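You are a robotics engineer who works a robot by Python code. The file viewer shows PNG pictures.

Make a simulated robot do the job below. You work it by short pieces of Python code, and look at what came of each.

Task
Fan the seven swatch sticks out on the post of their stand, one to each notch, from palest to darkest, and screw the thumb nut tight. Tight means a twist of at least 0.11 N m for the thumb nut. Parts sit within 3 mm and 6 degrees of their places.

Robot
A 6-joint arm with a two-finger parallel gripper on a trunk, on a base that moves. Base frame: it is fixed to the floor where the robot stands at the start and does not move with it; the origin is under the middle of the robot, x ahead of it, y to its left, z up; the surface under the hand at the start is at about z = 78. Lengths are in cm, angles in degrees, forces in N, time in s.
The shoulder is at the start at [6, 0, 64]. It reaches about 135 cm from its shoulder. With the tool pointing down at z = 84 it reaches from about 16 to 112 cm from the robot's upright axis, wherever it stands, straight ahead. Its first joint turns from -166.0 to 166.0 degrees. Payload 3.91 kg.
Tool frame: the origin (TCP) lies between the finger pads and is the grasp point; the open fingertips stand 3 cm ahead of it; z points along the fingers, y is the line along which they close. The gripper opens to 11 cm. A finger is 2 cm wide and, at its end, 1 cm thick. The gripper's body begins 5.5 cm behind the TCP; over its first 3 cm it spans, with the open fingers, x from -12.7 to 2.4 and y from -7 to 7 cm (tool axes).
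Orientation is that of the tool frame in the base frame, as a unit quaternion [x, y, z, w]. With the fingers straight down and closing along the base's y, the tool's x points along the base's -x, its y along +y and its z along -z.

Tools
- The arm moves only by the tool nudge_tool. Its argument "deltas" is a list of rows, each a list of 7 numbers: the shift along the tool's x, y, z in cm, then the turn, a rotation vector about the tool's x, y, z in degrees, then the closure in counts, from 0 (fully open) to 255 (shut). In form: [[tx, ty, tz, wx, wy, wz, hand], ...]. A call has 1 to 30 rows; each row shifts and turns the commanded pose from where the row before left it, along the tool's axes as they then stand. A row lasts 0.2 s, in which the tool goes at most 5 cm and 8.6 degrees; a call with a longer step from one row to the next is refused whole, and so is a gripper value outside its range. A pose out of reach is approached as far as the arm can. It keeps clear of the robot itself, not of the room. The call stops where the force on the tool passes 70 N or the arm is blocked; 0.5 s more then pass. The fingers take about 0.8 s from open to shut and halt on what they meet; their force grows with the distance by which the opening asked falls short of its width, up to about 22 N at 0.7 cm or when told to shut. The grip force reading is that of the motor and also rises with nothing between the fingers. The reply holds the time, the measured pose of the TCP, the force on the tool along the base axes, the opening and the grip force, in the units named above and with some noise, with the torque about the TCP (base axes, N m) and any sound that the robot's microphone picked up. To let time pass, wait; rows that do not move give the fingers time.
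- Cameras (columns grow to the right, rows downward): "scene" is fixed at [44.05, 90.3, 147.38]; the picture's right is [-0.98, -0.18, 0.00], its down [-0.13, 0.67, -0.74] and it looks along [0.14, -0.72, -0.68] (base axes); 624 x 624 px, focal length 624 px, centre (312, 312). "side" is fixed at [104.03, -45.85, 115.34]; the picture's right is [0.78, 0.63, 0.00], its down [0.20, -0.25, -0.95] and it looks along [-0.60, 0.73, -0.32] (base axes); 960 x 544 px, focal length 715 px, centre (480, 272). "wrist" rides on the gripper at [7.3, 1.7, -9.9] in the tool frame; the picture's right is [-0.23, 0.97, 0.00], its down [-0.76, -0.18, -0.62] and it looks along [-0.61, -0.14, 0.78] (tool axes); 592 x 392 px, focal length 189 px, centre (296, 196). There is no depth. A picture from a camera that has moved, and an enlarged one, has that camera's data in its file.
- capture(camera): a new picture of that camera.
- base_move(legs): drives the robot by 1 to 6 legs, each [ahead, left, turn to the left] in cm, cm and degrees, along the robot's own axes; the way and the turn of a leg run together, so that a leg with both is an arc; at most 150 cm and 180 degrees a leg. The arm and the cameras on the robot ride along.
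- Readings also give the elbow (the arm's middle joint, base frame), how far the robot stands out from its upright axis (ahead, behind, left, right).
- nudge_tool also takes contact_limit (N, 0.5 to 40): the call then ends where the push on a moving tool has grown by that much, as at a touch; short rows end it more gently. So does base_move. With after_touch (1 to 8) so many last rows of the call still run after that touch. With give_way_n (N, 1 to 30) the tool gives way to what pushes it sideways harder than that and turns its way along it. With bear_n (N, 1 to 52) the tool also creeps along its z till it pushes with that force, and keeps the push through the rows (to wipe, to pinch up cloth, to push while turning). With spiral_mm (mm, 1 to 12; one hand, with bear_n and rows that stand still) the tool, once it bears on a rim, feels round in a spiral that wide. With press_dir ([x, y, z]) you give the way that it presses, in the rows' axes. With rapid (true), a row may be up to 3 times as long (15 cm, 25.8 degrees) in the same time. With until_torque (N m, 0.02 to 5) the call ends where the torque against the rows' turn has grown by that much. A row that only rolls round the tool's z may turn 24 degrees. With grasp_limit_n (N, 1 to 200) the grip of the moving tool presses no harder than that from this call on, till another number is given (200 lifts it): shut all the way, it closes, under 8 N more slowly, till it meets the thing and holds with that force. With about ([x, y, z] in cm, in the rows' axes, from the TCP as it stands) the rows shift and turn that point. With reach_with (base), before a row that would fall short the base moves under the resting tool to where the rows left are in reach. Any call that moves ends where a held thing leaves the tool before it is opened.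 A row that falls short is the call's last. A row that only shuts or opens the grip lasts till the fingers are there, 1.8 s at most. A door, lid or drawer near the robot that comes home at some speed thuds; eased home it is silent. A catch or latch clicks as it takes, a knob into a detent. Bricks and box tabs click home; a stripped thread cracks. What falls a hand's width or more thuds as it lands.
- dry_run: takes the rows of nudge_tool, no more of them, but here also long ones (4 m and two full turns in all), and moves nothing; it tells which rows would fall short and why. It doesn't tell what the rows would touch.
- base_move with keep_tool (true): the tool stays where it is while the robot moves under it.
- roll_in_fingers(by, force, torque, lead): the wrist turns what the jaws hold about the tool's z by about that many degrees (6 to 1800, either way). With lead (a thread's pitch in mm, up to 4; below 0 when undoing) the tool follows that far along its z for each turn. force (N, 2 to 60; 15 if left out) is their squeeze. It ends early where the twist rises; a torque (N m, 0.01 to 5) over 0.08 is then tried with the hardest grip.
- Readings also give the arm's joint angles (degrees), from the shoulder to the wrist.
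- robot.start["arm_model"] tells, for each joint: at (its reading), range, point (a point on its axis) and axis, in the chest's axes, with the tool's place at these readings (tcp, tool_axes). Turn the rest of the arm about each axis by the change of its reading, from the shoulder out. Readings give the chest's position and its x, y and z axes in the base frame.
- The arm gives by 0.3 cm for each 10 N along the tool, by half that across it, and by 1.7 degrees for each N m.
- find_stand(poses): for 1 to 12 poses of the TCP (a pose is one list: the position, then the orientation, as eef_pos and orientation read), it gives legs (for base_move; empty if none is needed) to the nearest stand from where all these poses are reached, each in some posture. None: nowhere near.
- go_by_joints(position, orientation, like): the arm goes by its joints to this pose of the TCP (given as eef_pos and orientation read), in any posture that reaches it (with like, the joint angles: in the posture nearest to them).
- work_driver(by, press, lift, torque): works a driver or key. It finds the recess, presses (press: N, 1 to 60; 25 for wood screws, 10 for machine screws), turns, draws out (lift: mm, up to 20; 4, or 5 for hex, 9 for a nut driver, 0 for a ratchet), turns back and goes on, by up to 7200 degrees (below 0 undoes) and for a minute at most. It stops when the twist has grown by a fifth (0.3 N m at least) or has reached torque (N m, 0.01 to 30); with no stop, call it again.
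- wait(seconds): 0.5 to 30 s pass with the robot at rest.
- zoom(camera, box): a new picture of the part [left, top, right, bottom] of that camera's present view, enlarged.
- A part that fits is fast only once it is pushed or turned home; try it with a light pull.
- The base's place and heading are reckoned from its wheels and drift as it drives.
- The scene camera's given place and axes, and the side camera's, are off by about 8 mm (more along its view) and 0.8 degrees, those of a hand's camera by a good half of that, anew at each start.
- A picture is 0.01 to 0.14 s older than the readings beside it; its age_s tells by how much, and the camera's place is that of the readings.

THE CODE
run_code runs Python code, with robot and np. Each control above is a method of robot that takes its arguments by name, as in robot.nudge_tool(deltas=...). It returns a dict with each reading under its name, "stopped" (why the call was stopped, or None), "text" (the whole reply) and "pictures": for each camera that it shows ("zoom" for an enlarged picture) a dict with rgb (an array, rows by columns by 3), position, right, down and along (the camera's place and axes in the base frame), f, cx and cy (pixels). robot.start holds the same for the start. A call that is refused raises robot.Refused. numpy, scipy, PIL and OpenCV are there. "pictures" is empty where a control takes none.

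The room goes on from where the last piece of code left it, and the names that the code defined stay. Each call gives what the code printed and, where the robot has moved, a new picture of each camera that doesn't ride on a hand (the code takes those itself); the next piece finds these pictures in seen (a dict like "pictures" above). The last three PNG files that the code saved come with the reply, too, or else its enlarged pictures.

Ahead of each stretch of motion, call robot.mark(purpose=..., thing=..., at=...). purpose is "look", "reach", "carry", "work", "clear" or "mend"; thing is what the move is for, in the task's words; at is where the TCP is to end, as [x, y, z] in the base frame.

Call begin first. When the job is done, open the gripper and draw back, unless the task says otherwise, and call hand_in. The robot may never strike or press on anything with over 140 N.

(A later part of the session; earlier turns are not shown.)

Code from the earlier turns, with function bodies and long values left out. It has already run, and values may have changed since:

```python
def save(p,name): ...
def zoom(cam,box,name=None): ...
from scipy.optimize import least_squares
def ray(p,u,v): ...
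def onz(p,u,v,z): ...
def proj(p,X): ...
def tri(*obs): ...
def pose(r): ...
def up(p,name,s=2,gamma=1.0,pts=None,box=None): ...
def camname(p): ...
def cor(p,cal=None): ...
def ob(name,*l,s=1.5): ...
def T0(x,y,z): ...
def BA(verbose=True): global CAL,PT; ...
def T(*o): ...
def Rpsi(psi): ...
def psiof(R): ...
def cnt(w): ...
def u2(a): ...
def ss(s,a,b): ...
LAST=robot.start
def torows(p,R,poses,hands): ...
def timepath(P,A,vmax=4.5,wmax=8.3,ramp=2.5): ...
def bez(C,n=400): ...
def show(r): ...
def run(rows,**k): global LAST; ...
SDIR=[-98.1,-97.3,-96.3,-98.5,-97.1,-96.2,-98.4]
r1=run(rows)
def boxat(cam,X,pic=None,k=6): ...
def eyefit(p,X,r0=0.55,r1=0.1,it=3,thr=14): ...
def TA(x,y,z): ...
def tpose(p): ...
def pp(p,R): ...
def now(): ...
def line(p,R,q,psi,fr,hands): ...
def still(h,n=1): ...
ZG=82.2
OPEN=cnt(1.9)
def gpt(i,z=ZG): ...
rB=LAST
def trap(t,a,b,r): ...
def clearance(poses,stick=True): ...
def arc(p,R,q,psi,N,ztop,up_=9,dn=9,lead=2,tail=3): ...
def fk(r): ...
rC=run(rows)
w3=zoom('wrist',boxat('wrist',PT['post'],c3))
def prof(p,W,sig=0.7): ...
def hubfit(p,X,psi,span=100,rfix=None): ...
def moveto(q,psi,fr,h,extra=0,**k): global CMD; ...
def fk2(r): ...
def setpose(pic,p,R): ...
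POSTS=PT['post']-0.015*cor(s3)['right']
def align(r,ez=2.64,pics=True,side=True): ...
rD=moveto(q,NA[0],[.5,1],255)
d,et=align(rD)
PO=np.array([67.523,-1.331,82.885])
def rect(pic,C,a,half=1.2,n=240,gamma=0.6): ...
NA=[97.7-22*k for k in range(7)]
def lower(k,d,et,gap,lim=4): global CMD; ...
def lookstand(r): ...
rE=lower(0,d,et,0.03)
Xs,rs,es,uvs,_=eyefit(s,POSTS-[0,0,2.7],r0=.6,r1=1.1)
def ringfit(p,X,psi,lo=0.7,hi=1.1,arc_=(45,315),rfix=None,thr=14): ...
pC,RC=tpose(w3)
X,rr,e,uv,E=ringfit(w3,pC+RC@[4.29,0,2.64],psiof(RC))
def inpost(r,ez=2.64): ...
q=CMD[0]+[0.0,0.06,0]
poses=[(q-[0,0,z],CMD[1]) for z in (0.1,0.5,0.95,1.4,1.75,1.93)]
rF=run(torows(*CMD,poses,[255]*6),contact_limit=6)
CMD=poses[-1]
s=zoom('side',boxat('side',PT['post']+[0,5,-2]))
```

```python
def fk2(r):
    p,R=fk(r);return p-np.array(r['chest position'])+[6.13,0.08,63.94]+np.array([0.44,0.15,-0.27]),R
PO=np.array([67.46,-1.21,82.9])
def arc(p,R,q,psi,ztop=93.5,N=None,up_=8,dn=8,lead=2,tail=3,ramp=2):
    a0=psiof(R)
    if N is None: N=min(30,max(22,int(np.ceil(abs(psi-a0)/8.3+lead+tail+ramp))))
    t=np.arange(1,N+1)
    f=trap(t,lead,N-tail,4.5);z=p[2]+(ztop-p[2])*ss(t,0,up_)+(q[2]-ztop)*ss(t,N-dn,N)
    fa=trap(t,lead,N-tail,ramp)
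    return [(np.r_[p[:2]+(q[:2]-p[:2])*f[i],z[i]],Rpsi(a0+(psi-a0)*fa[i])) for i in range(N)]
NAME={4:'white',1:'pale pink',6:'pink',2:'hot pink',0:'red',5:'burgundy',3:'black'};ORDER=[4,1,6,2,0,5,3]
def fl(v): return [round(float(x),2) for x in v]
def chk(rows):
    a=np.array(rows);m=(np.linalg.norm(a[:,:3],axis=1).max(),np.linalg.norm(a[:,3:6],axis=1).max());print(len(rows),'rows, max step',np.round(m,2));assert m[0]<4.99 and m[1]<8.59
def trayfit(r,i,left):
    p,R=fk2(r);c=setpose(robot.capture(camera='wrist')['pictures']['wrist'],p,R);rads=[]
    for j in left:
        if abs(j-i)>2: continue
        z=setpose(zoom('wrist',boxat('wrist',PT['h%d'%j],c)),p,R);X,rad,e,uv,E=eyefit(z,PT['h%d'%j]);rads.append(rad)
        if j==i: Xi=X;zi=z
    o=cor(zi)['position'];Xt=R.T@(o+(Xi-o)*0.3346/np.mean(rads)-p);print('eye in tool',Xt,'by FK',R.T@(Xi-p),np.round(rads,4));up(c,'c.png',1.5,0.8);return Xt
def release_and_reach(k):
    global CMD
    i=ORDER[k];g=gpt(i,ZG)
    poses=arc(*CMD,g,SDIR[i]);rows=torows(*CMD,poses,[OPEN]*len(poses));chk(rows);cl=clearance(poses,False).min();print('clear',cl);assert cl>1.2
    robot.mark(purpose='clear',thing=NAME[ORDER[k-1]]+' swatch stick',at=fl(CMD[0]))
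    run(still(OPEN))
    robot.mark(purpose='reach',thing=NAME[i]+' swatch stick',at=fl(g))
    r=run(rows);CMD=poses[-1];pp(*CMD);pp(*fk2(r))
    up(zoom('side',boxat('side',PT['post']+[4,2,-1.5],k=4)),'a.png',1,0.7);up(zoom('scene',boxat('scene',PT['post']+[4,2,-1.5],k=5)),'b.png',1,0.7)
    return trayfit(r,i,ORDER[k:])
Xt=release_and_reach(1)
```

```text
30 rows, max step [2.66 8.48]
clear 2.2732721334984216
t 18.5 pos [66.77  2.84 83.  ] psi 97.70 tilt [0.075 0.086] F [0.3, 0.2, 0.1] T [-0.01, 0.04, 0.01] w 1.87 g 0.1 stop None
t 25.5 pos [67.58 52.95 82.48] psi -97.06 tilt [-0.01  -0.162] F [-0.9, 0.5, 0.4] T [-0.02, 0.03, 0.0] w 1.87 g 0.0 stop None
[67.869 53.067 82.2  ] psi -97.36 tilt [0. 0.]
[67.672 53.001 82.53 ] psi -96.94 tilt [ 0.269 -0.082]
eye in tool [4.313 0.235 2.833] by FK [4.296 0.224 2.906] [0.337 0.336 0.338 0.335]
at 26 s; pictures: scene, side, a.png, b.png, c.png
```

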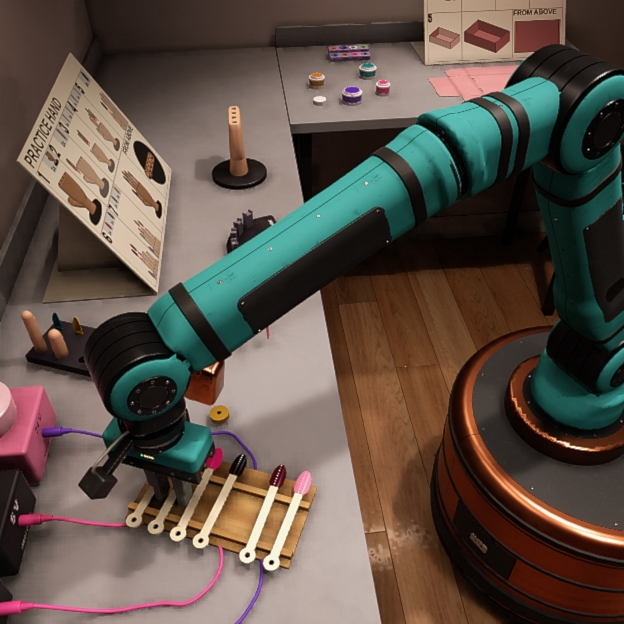

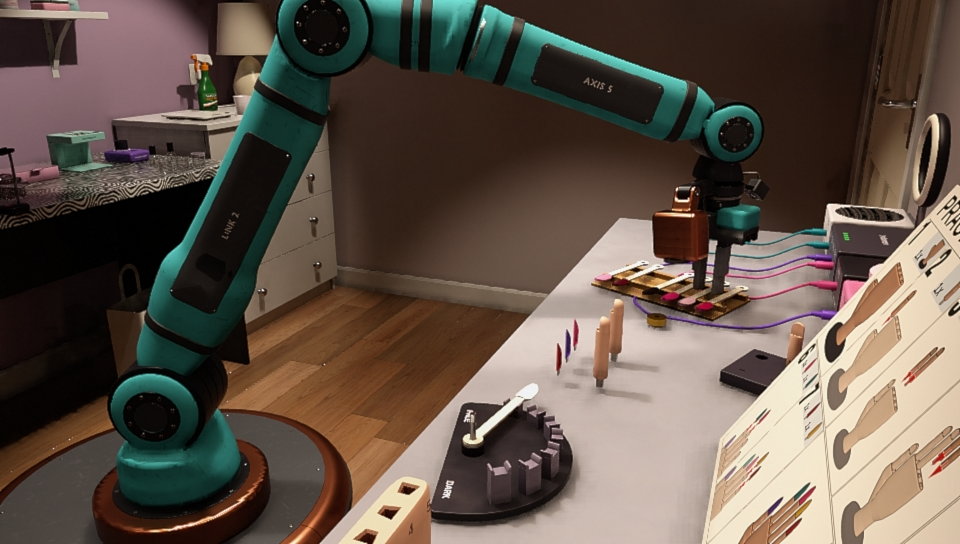

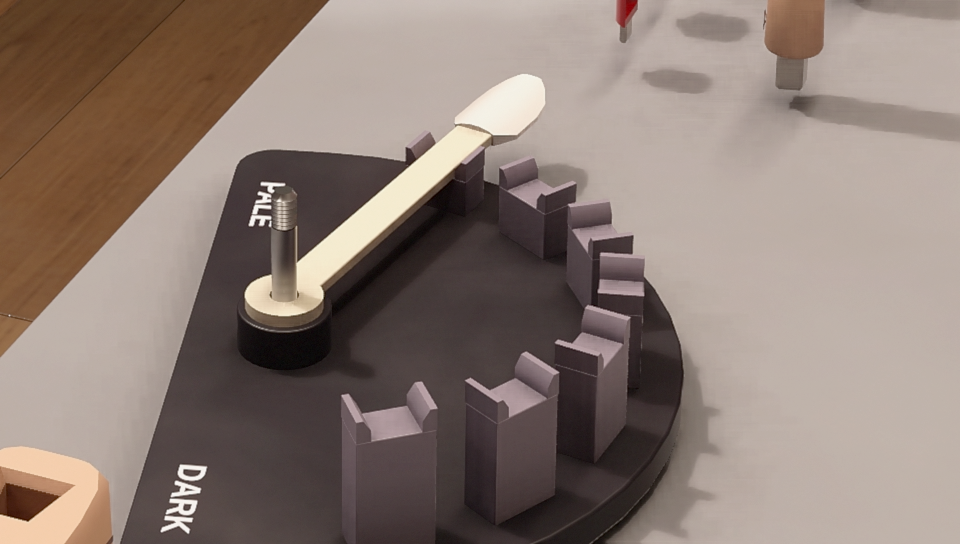

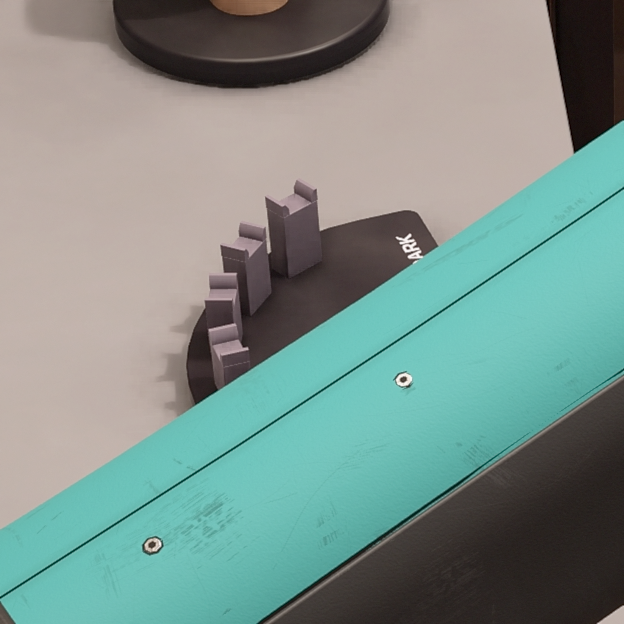

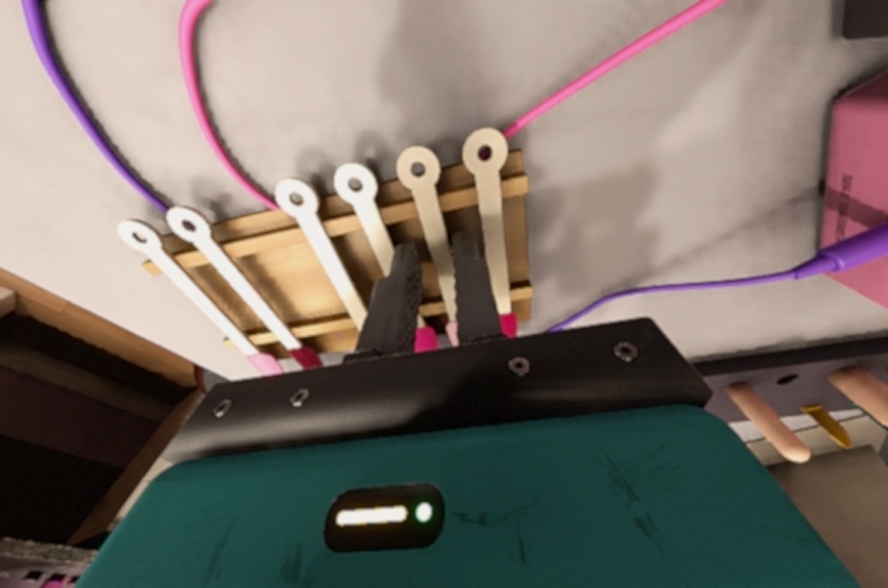

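```python
def finish_grasp(k,Xt,ez=2.62):
    global CMD
    i=ORDER[k];p,R=fk2(LAST);dpsi=SDIR[i]-psiof(R)
    dy=Xt[1]+Xt[0]*np.radians(dpsi);dz=Xt[2]-ez;print('dy %.2f dz %.2f dpsi %.2f'%(dy,dz,dpsi))
    rows=[]
    if abs(dy)>0.2 or abs(dz)>0.07:
        q=CMD[0]+CMD[1]@[0,dy,dz];rows=line(*CMD,q,psiof(CMD[1]),[1],[OPEN]);CMD=(q,CMD[1])
    r=run(rows+still(255));pp(*CMD);pp(*fk2(r));print(r['joint angles'])
    return trayfit(r,i,ORDER[k:])
print(LAST['joint angles'])
Xt=finish_grasp(1,Xt)
s=zoom('side',boxat('side',gpt(1,80)));up(s,'a.png',2,0.6,box=(240,136,720,408))
```

```text
[-40.8, 23.0, 0.0, 85.8, -0.2, 70.9, 137.8]
dy 0.20 dz 0.21 dpsi -0.42
t 26.2 pos [67.71 52.91 82.64] psi -97.54 tilt [-0.065  0.248] F [-0.1, -0.1, 3.7] T [-0.09, 0.04, -0.01] w 0.9 g 22.0 stop None
[68.07  53.041 81.987] psi -97.36 tilt [0. 0.]
[67.881 52.996 82.363] psi -97.46 tilt [0.035 0.216]
[-40.6, 23.2, 0.0, 85.7, 0.2, 70.8, 138.0]
eye in tool [ 4.334 -0.013  2.812] by FK [ 4.346 -0.004  2.758] [0.335 0.332 0.335 0.332]
at 26 s; pictures: scene, side, c.png, a.png
```

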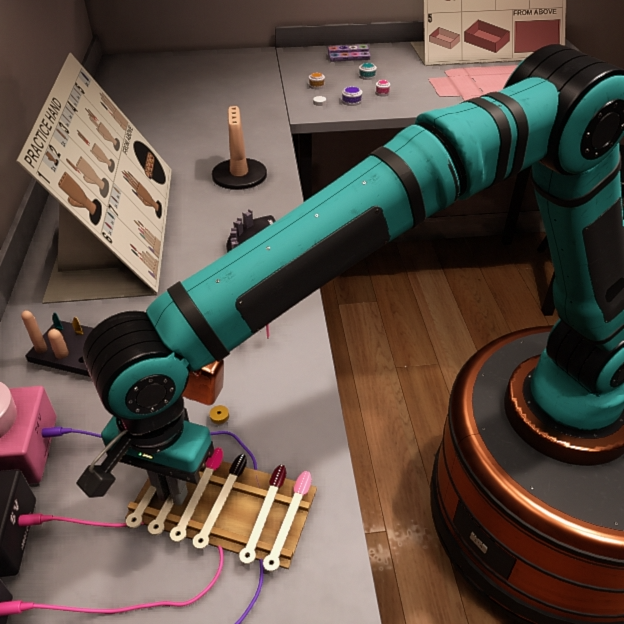

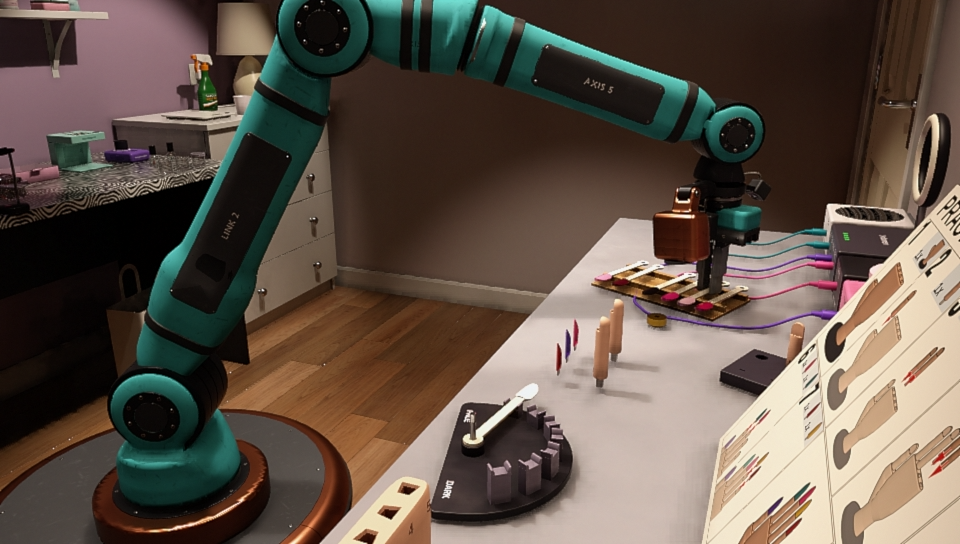

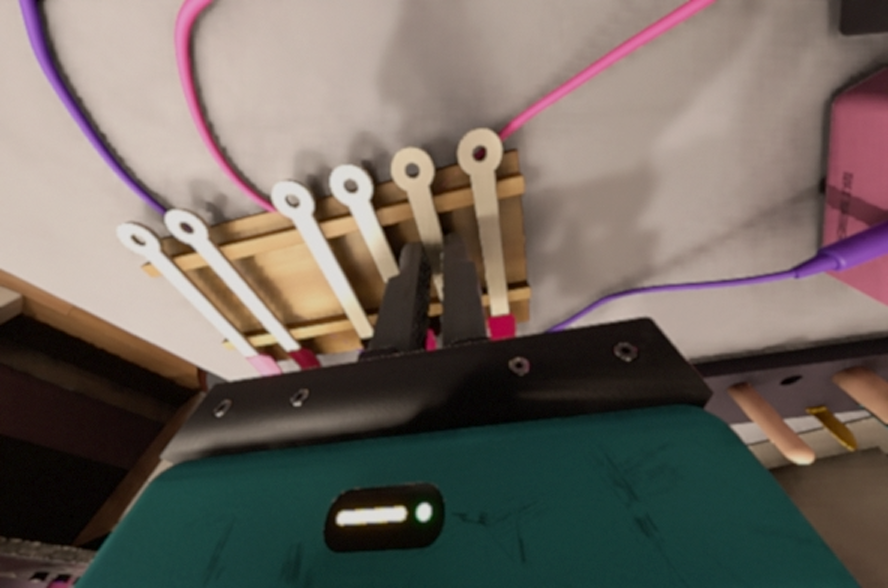

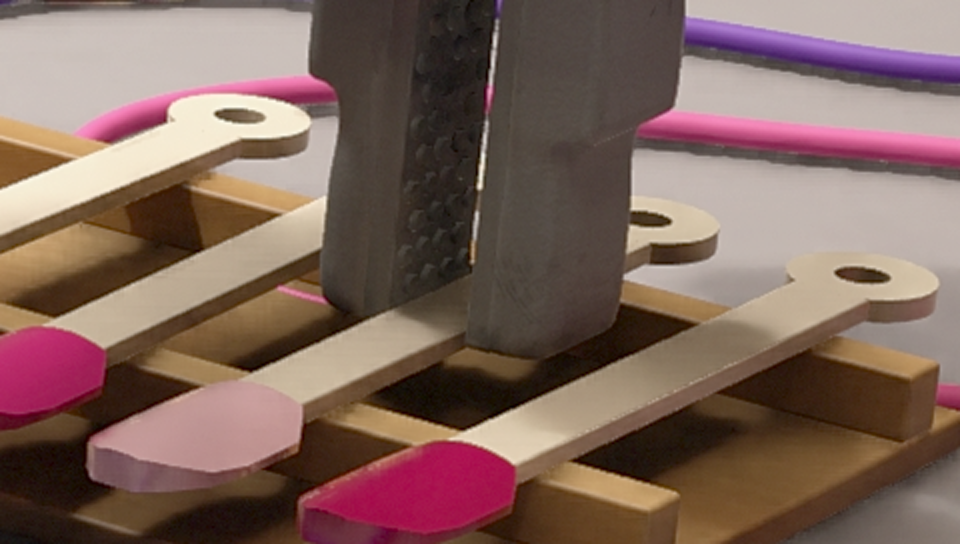

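```python
def carry(k,Xt,start,gap=0.45):
    global CMD
    i=ORDER[k];q=PO+Xt[0]*u2(NA[k]);q[2]=PO[2]+gap+0.3+Xt[2]
    poses=arc(*start,q,NA[k]);rows=torows(*start,poses,[255]*len(poses));chk(rows);cl=clearance(poses).min();print('clear',cl);assert cl>2
    robot.mark(purpose='carry',thing=NAME[i]+' swatch stick',at=fl([q[0],q[1],PO[2]-3+.3*(k+1)+Xt[2]]))
    r=run(rows);CMD=poses[-1];pp(*CMD);pp(*fk2(r));print(r['joint angles']);return r
ZPOST=PO[2]
r=carry(1,np.array([4.33,0,2.76]),(np.array([67.88,53.0,82.22]),CMD[1]))
d,et=align(r,2.76)
```

```text
28 rows, max step [2.93 8.24]
clear 3.6620201844842484
t 33.0 pos [68.47  2.77 86.18] psi 75.46 tilt [-0.05   0.251] F [0.1, 0.2, -0.3] T [-0.02, 0.0, 0.02] w 0.9 g 22.2 stop None
[68.53   2.986 86.41 ] psi 75.70 tilt [0. 0.]
[68.674  3.013 86.095] psi 75.39 tilt [0.034 0.293]
[-2.5, 4.9, 0.0, 106.6, 0.3, 68.4, -73.0]
eye tool [4.334 0.002 2.76 ] rad 0.3342 0.0003 hub r 1.049 0.0030
eye-post wrist [0.111 0.058 0.414]  post robot frame [67.469 -1.224 82.899]
side [0.1   0.048 0.414] r 0.336 0.0023
at 33 s; pictures: scene, side, a.png, b.png
```

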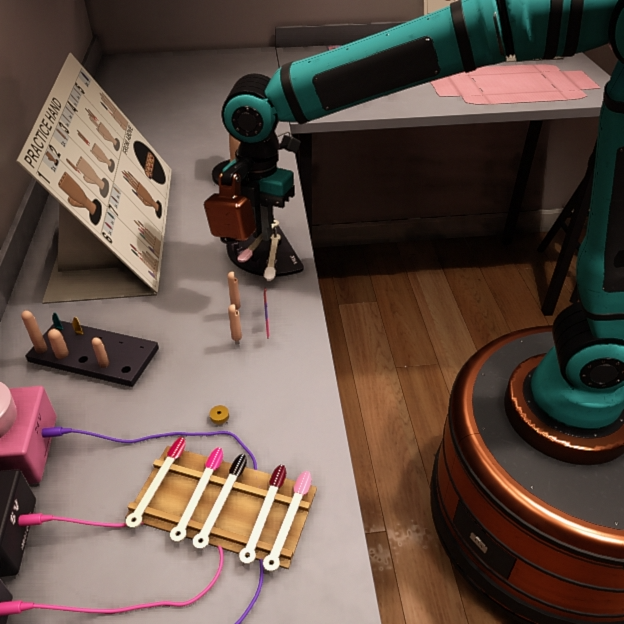

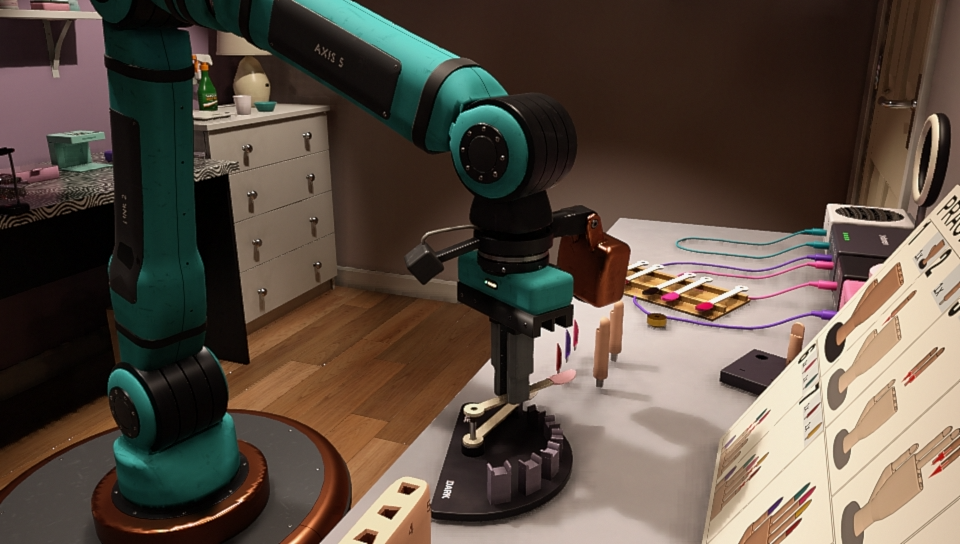

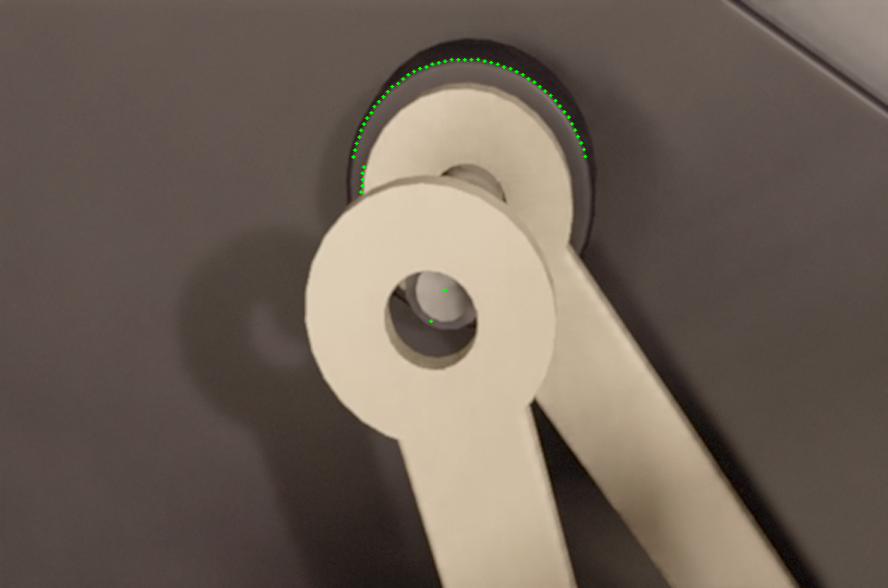

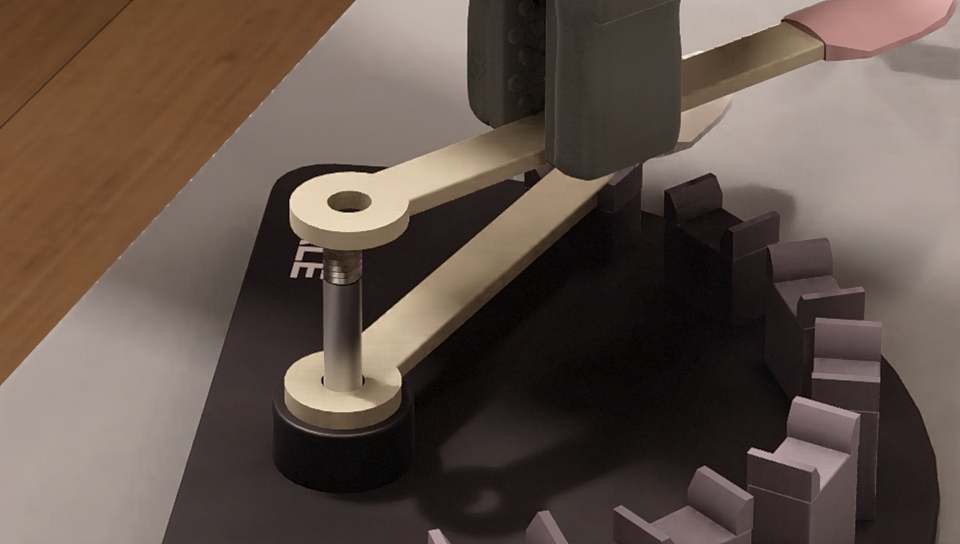

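```python
def lower(k,d,gap=0.1,lim=5):
    global CMD
    p,R=CMD;q=p-[d[0],d[1],0];f0=fk2(LAST)[0]
    dz=d[2]+3-0.3*(k+1)-gap;z1_=max(0,d[2]-0.3-0.2)
    zs=[z1_,z1_+0.2,z1_+0.5];m=max(1,int(np.ceil((dz-zs[-1])/0.45)));zs+=list(zs[-1]+(dz-zs[-1])*np.arange(1,m+1)/m)
    poses=[(q-[0,0,z],R) for z in zs]
    r=run(torows(p,R,poses,[255]*len(zs)),contact_limit=lim);CMD=poses[-1]
    if r['stopped']: CMD=(q+[0,0,fk2(r)[0][2]-f0[2]],R)
    pp(*CMD);pp(*fk2(r));print(r['joint angles'],'went',fk2(r)[0]-f0,'of',dz);return r
r=lower(1,d)
inpost(r,2.76)
up(zoom('scene',boxat('scene',PT['post']+[2,4,-1.5])),'c.png',1,0.7)
```

```text
t 35.4 pos [68.44  2.86 83.42] psi 75.46 tilt [-0.21   0.272] F [-1.5, -1.0, -0.5] T [-0.06, 0.1, 0.07] w 0.9 g 21.9 stop None
[68.424  2.933 83.696] psi 75.70 tilt [0. 0.]
[68.617  3.079 83.409] psi 75.51 tilt [-0.057  0.192]
[-2.6, 5.7, 0.0, 108.6, 0.2, 65.7, -73.0] went [-0.058  0.066 -2.685] of 2.713866885804552
ring tool [4.332 0.003 2.76 ] r 0.8930 0.0025
ring-hub [0.032 0.057 0.736] 1.0524990195334192 side [ 0.019  0.047 -2.288]
at 35 s; pictures: scene, side, a.png, b.png, c.png
```

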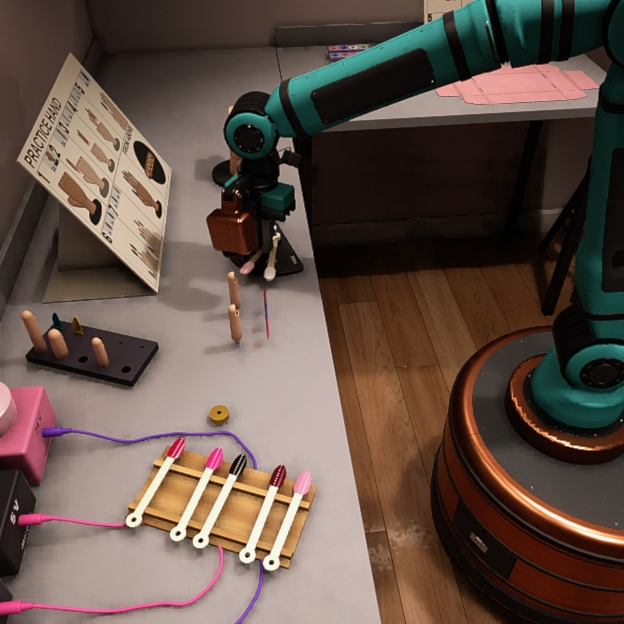

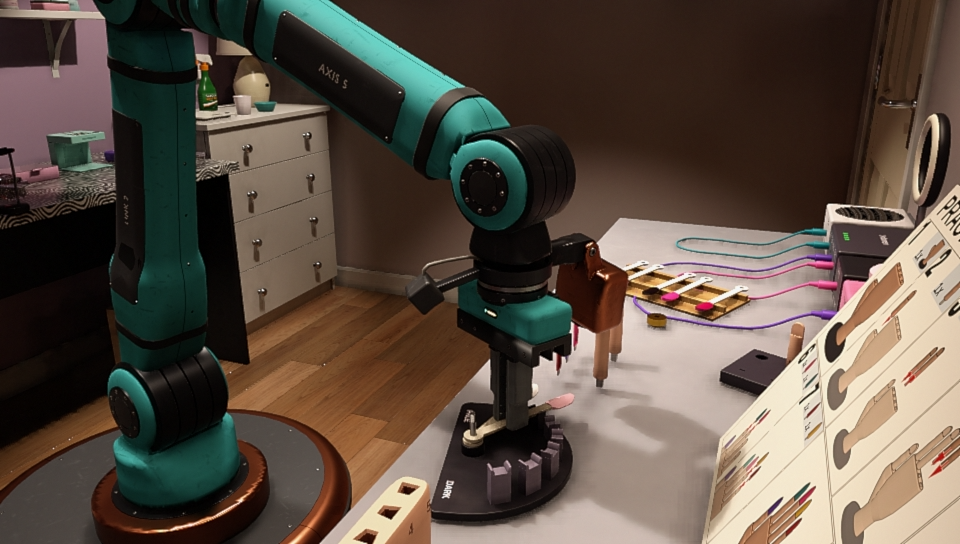

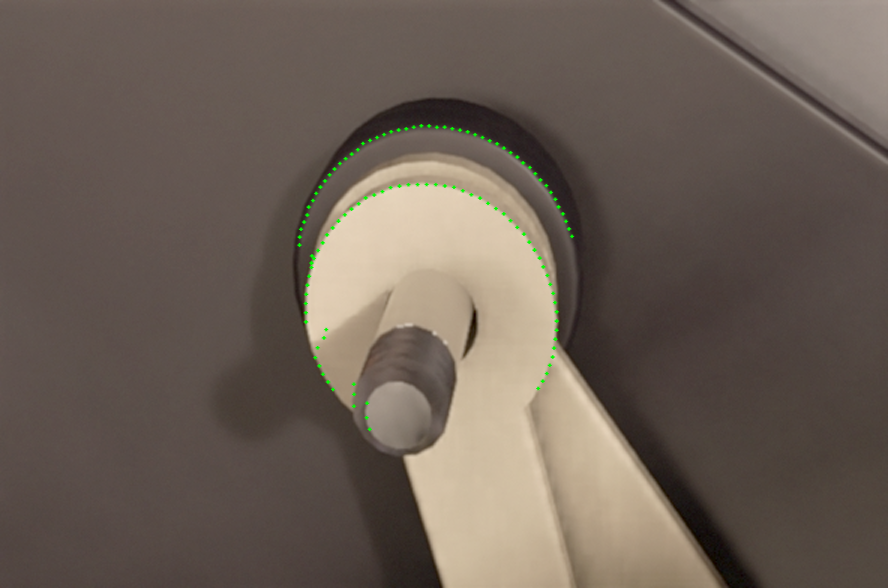

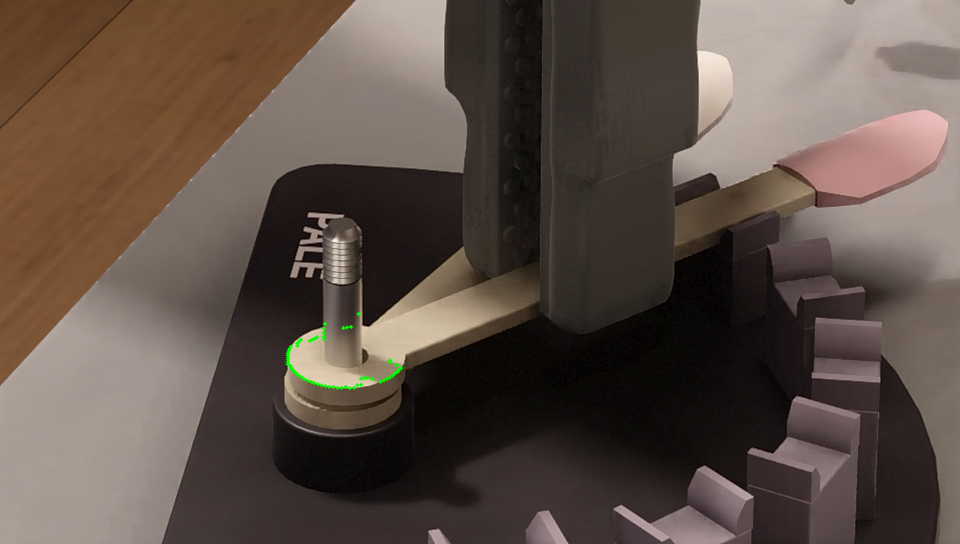

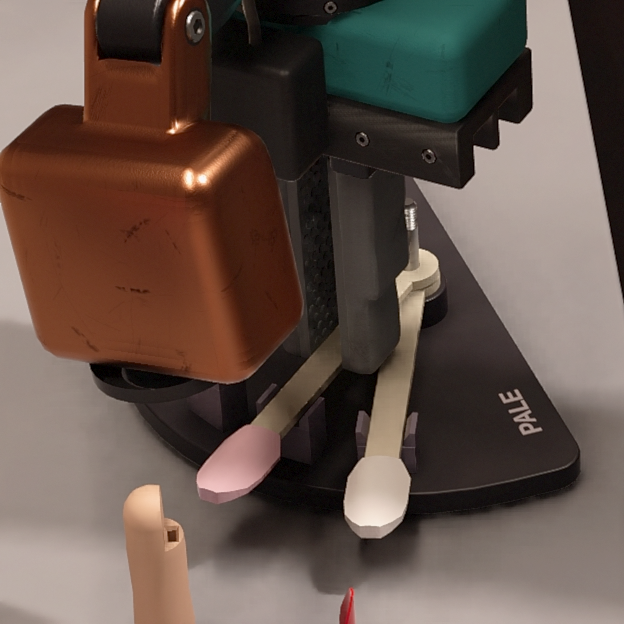

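```python
def finish_grasp(k,Xt,ez=2.64):
    global CMD
    i=ORDER[k];p,R=fk2(LAST);dpsi=SDIR[i]-psiof(R)
    dy=Xt[1]+Xt[0]*np.radians(dpsi);dz=Xt[2]-ez;print('dy %.2f dz %.2f dpsi %.2f'%(dy,dz,dpsi))
    rows=[]
    if abs(dy)>0.25 or abs(dz)>0.11:
        q=CMD[0]+CMD[1]@[0,dy,dz];rows=line(*CMD,q,psiof(CMD[1]),[1],[OPEN])+still(OPEN);CMD=(q,CMD[1])
    r=run(rows+still(255));pp(*CMD);pp(*fk2(r));print(r['joint angles'])
    return trayfit(r,i,ORDER[k:])
Xt=release_and_reach(2)
```

```text
28 rows, max step [3.06 8.29]
clear 3.009052756283431
t 36.1 pos [68.57  2.87 83.42] psi 75.87 tilt [-0.07  0.09] F [0.4, -1.0, 0.6] T [-0.02, 0.06, 0.0] w 1.91 g 0.1 stop None
t 43.1 pos [53.37 54.76 82.11] psi -98.19 tilt [ 0.237 -0.098] F [0.0, 1.0, -0.2] T [-0.04, -0.01, -0.01] w 1.91 g 0.0 stop None
[53.481 54.912 82.2  ] psi -98.46 tilt [0. 0.]
[53.64  54.78  82.025] psi -98.28 tilt [ 0.435 -0.006]
eye in tool [ 4.298 -0.118  2.461] by FK [ 4.309 -0.109  2.414] [0.333 0.334]
at 43 s; pictures: scene, side, a.png, b.png, c.png
```

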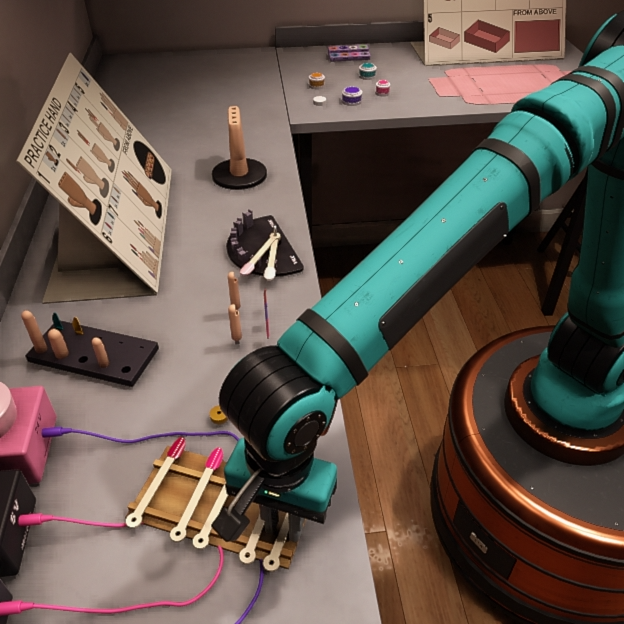

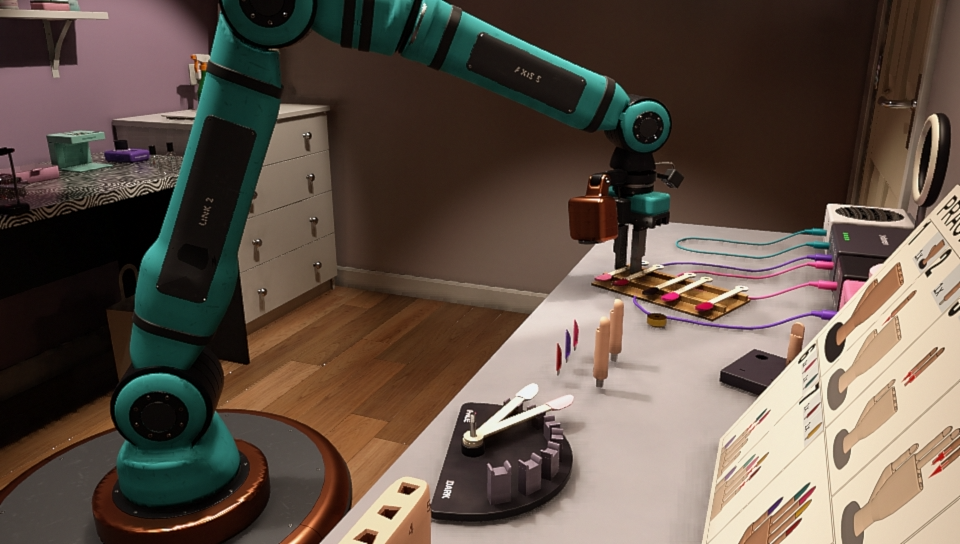

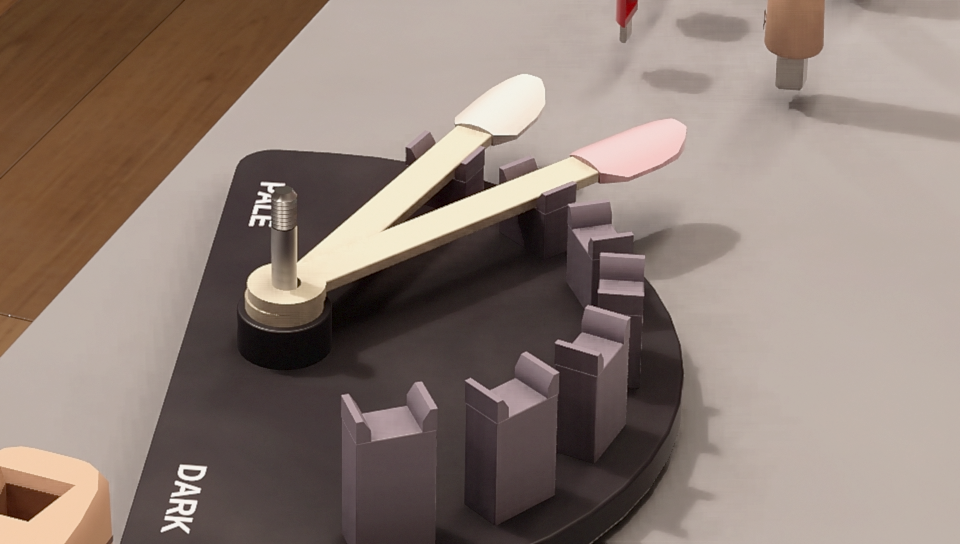

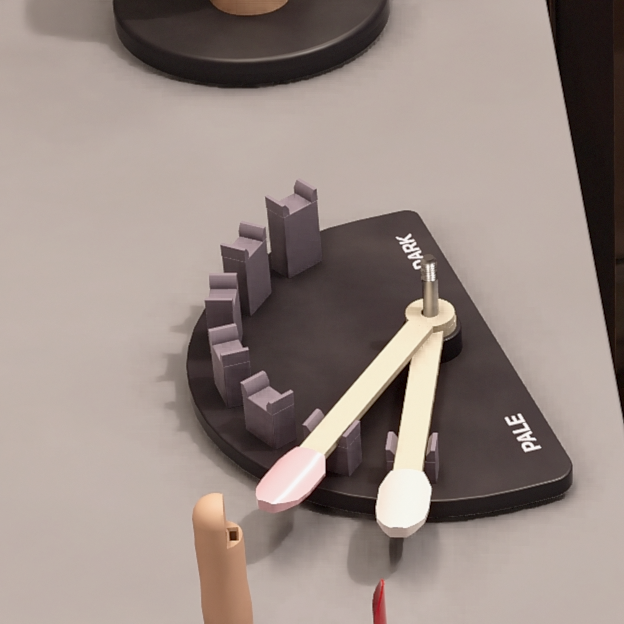

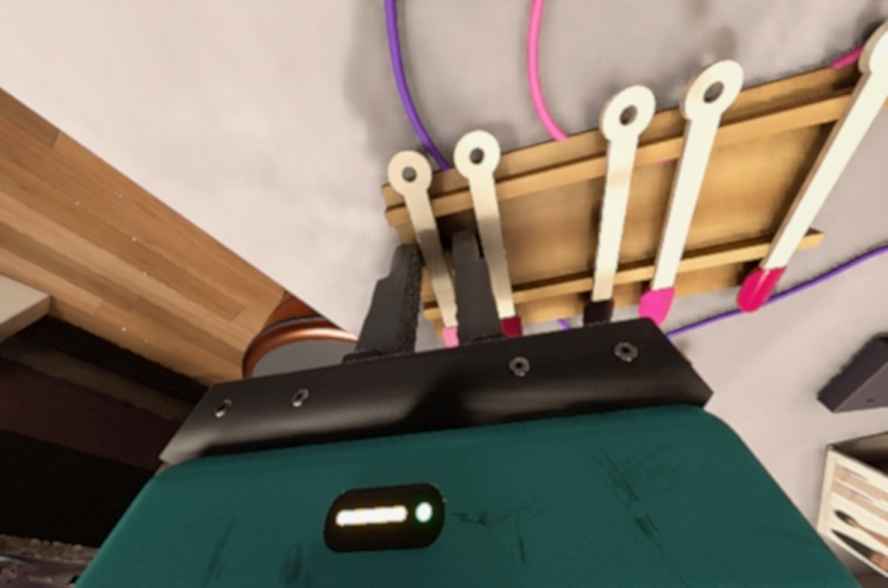

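```python
Xt=finish_grasp(2,np.array([4.3,-0.115,2.44]))
assert 0.8<LAST['gripper_width']<1.0
def start_here():
    p,R=fk2(LAST);return (p,CMD[1])
r=carry(2,Xt,start_here())
d,et=align(r,Xt[2])
```

```text
dy -0.13 dz -0.20 dpsi -0.17
t 44.2 pos [53.21 54.71 82.36] psi -98.35 tilt [ 0.311 -0.185] F [0.0, -0.5, -0.4] T [0.01, 0.0, 0.0] w 0.9 g 22.4 stop None
[53.354 54.93  82.4  ] psi -98.46 tilt [0. 0.]
[53.338 54.814 82.276] psi -98.29 tilt [ 0.37  -0.081]
[-49.4, 14.8, 0.0, 98.0, -0.3, 66.9, 147.8]
eye in tool [ 4.312 -0.028  2.679] by FK [ 4.316 -0.025  2.66 ] [0.335 0.334]
26 rows, max step [3.5  8.01]
clear 3.6620201844842484
t 50.6 pos [69.98  2.28 86.29] psi 53.74 tilt [ 0.104 -0.204] F [1.0, -0.4, 0.0] T [0.0, -0.01, -0.03] w 0.9 g 21.9 stop None
[70.013  2.265 86.329] psi 53.70 tilt [0. 0.]
[70.209  2.47  86.22 ] psi 53.77 tilt [ 0.247 -0.165]
[-2.1, 6.2, 0.0, 104.9, -0.2, 68.6, -51.6]
eye tool [ 4.298 -0.013  2.679] rad 0.3363 0.0019 hub r 1.063 0.0104
eye-post wrist [ 0.061 -0.032  0.659]  post robot frame [67.63  -0.98  82.881]
side [0.191 0.075 0.651] r 0.332 0.0042
at 51 s; pictures: scene, side, c.png, a.png, b.png
```

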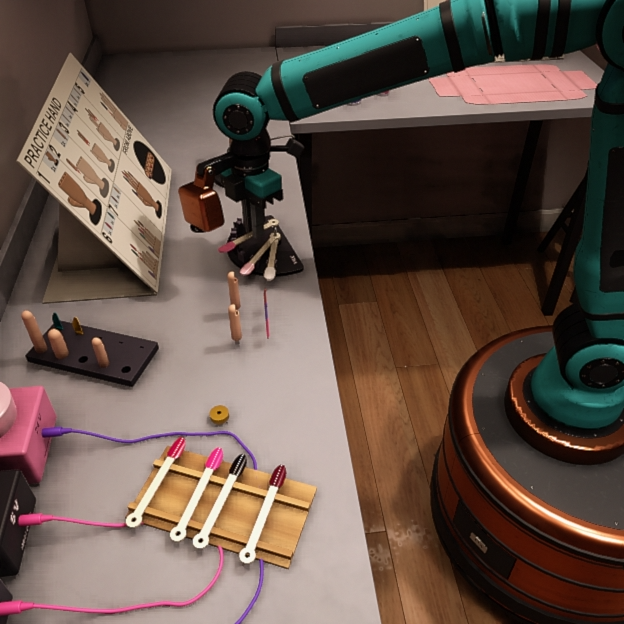

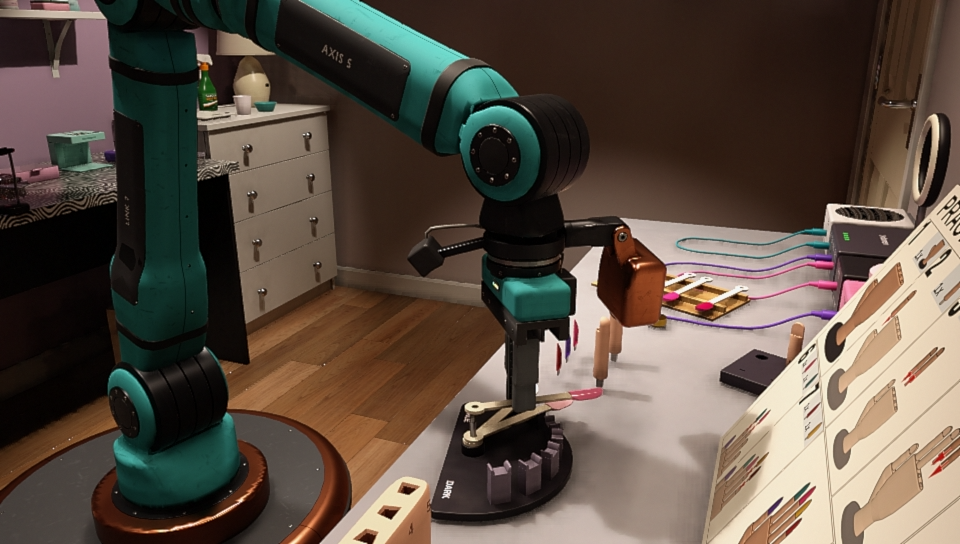

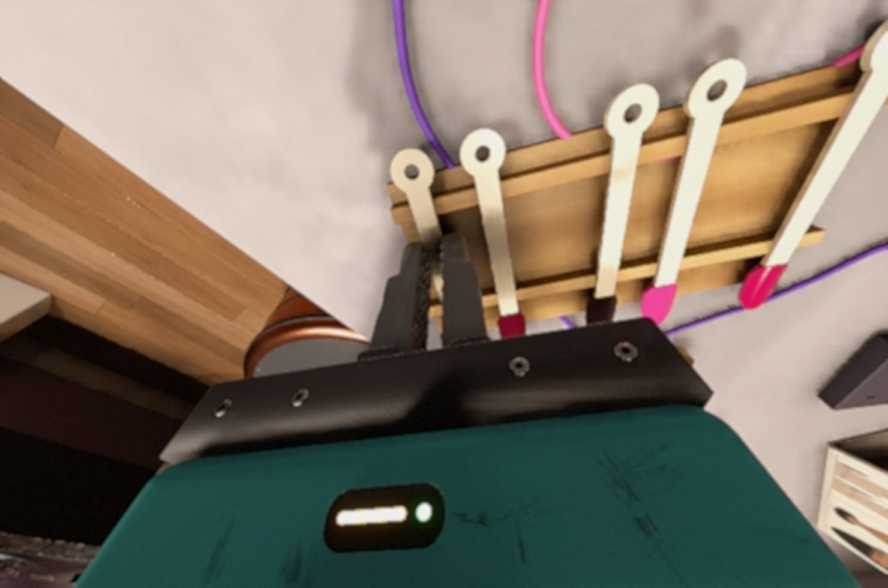

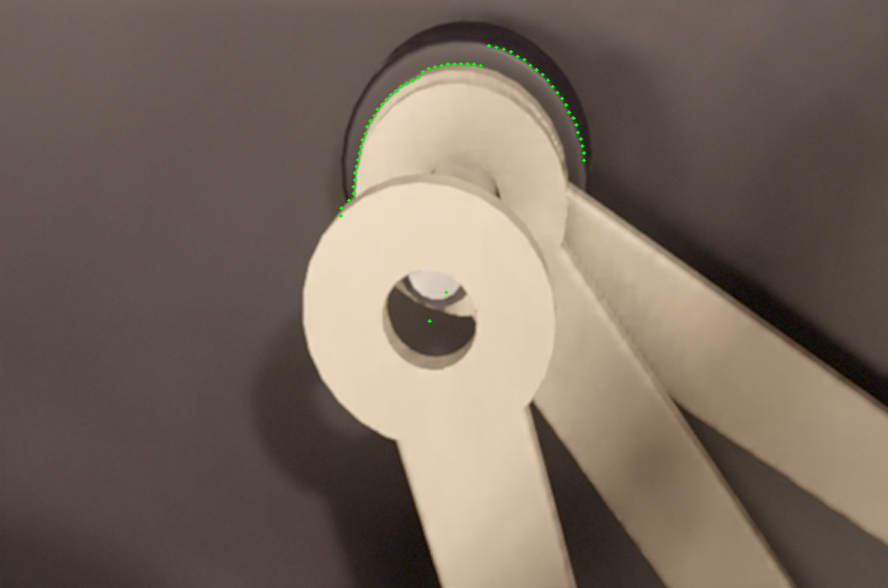

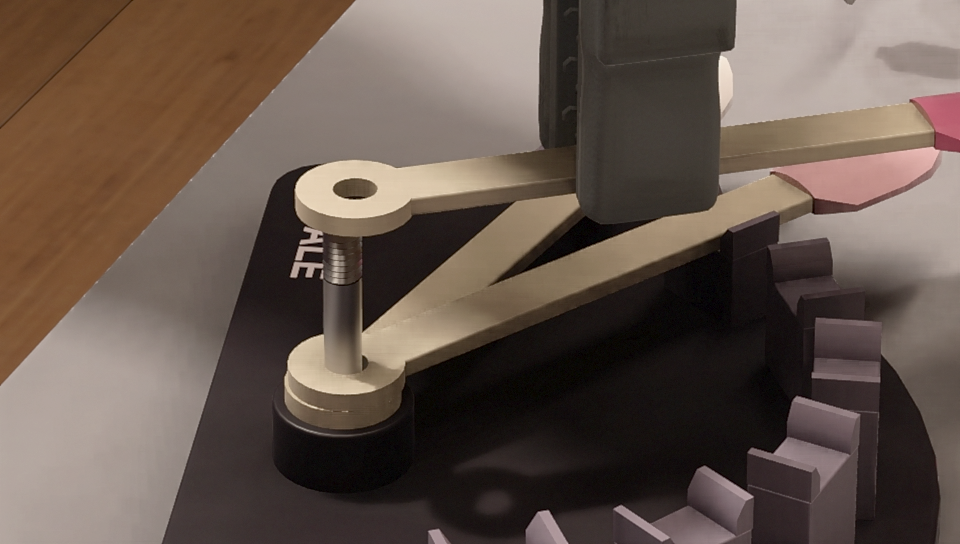

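```python
from scipy.ndimage import maximum_filter1d
def hubfit(p,X,psi,span=85,rfix=1.055):
    X=np.array([PO[0],PO[1],X[2]],float)
    for it in range(3):
        aa=psi+180+np.arange(-span,span+1,3);rr=np.linspace(0.8,1.3,160)
        W=X+rr[None,:,None]*np.array([u2(a) for a in aa])[:,None,:];v=prof(p,W);gr=np.gradient(np.log(v+6),axis=1)
        bright=np.percentile(p['rgb'].mean(2),95)*0.62
        gr[maximum_filter1d(v,25,axis=1)>bright]=0
        if it: gr[:,np.abs(rr-1.055)>0.07]=0
        j=gr.argmin(1);ok=gr.min(1)<0.35*np.percentile(gr.min(1),20);E=W[np.arange(len(aa)),j][ok]
        s=least_squares(lambda c:np.hypot(*(E[:,:2]-c[:2]).T)-rfix,X[:2],loss='cauchy',f_scale=.01);X[:2]=s.x[:2]
    return X,rfix,np.median(np.abs(s.fun)),proj(cor(p),X),proj(cor(p),E)
d,et=align(r,Xt[2])
def scenecheck(d):
    e=zoom('scene',boxat('scene',PT['post']+[2,2,-1.5]));s=zoom('side',boxat('side',PT['post']+[1.5,1.5,-1]))
    a=eyefit(e,POSTS+d);b=eyefit(s,POSTS+d);X,err=T((e,*a[3]),(s,*b[3]));print('two fixed cameras',X-POSTS,err,round(a[1],3))
    u,v=proj(cor(e),POSTS).astype(int);up(e,'c.png',4,0.7,pts=[a[3],proj(cor(e),POSTS),proj(cor(e),POSTS-[0,0,1.5])],box=(u-80,v-80,u+80,v+110))
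scenecheck(d)
```

```text
eye tool [ 4.298 -0.012  2.679] rad 0.3364 0.0021 hub r 1.055 0.0033
eye-post wrist [0.152 0.129 0.613]  post robot frame [67.538 -1.141 82.927]
side [0.149 0.126 0.614] r 0.332 0.0038
two fixed cameras [0.166 0.128 0.613] 0.02 0.33
at 51 s; pictures: a.png, b.png, c.png
```

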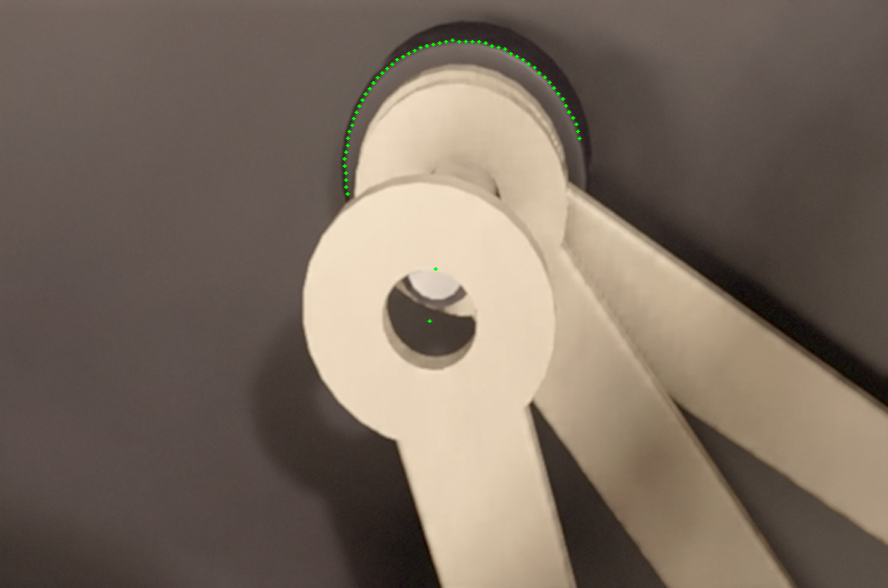

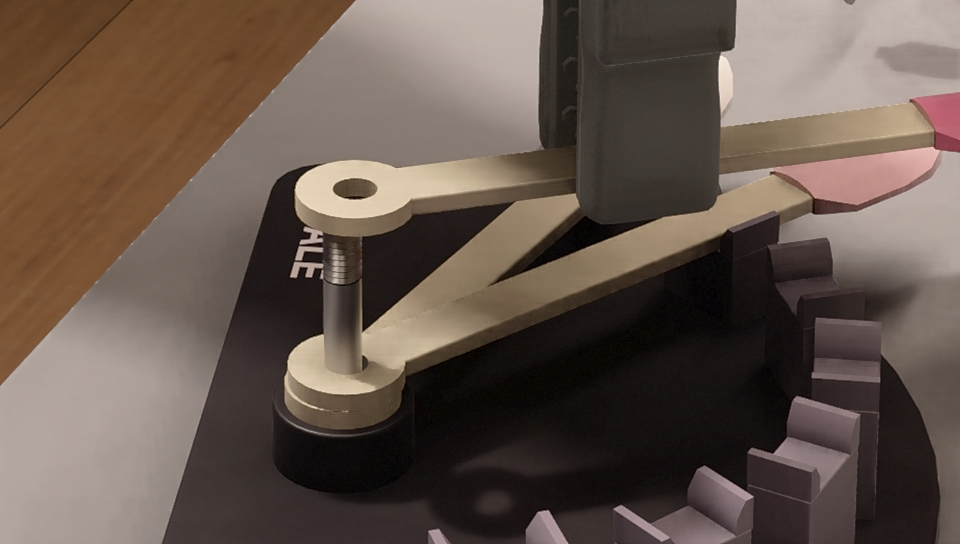

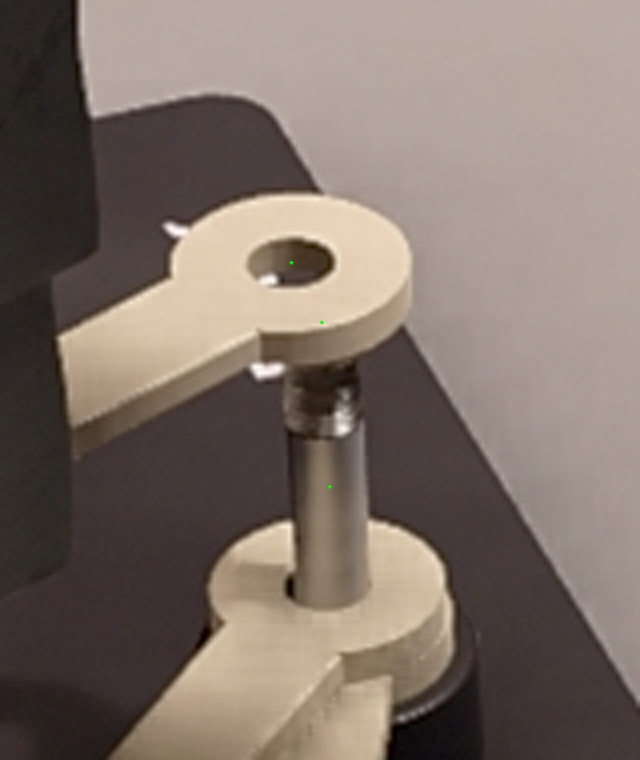

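```python
r=lower(2,d,gap=0.12)
inpost(r,Xt[2])
up(zoom('scene',boxat('scene',PT['post']+[3,3,-1.5])),'c.png',1,0.7)
```

```text
t 52.6 pos [69.89  2.12 83.78] psi 53.85 tilt [-0.156  0.306] F [-0.2, 0.1, 0.1] T [-0.03, 0.01, 0.0] w 0.9 g 22.1 stop None
[69.862  2.137 83.736] psi 53.70 tilt [0. 0.]
[70.002  2.295 83.72 ] psi 53.78 tilt [0.026 0.288]
[-1.8, 6.8, 0.0, 106.9, 0.3, 66.2, -52.1] went [-0.207 -0.175 -2.5  ] of 2.5933795754852755
ring tool [ 4.286 -0.016  2.679] r 0.8993 0.0025
ring-hub [-0.009  0.035  1.122] 1.055 side [-0.031  0.018 -1.854]
at 53 s; pictures: scene, side, a.png, b.png, c.png
```

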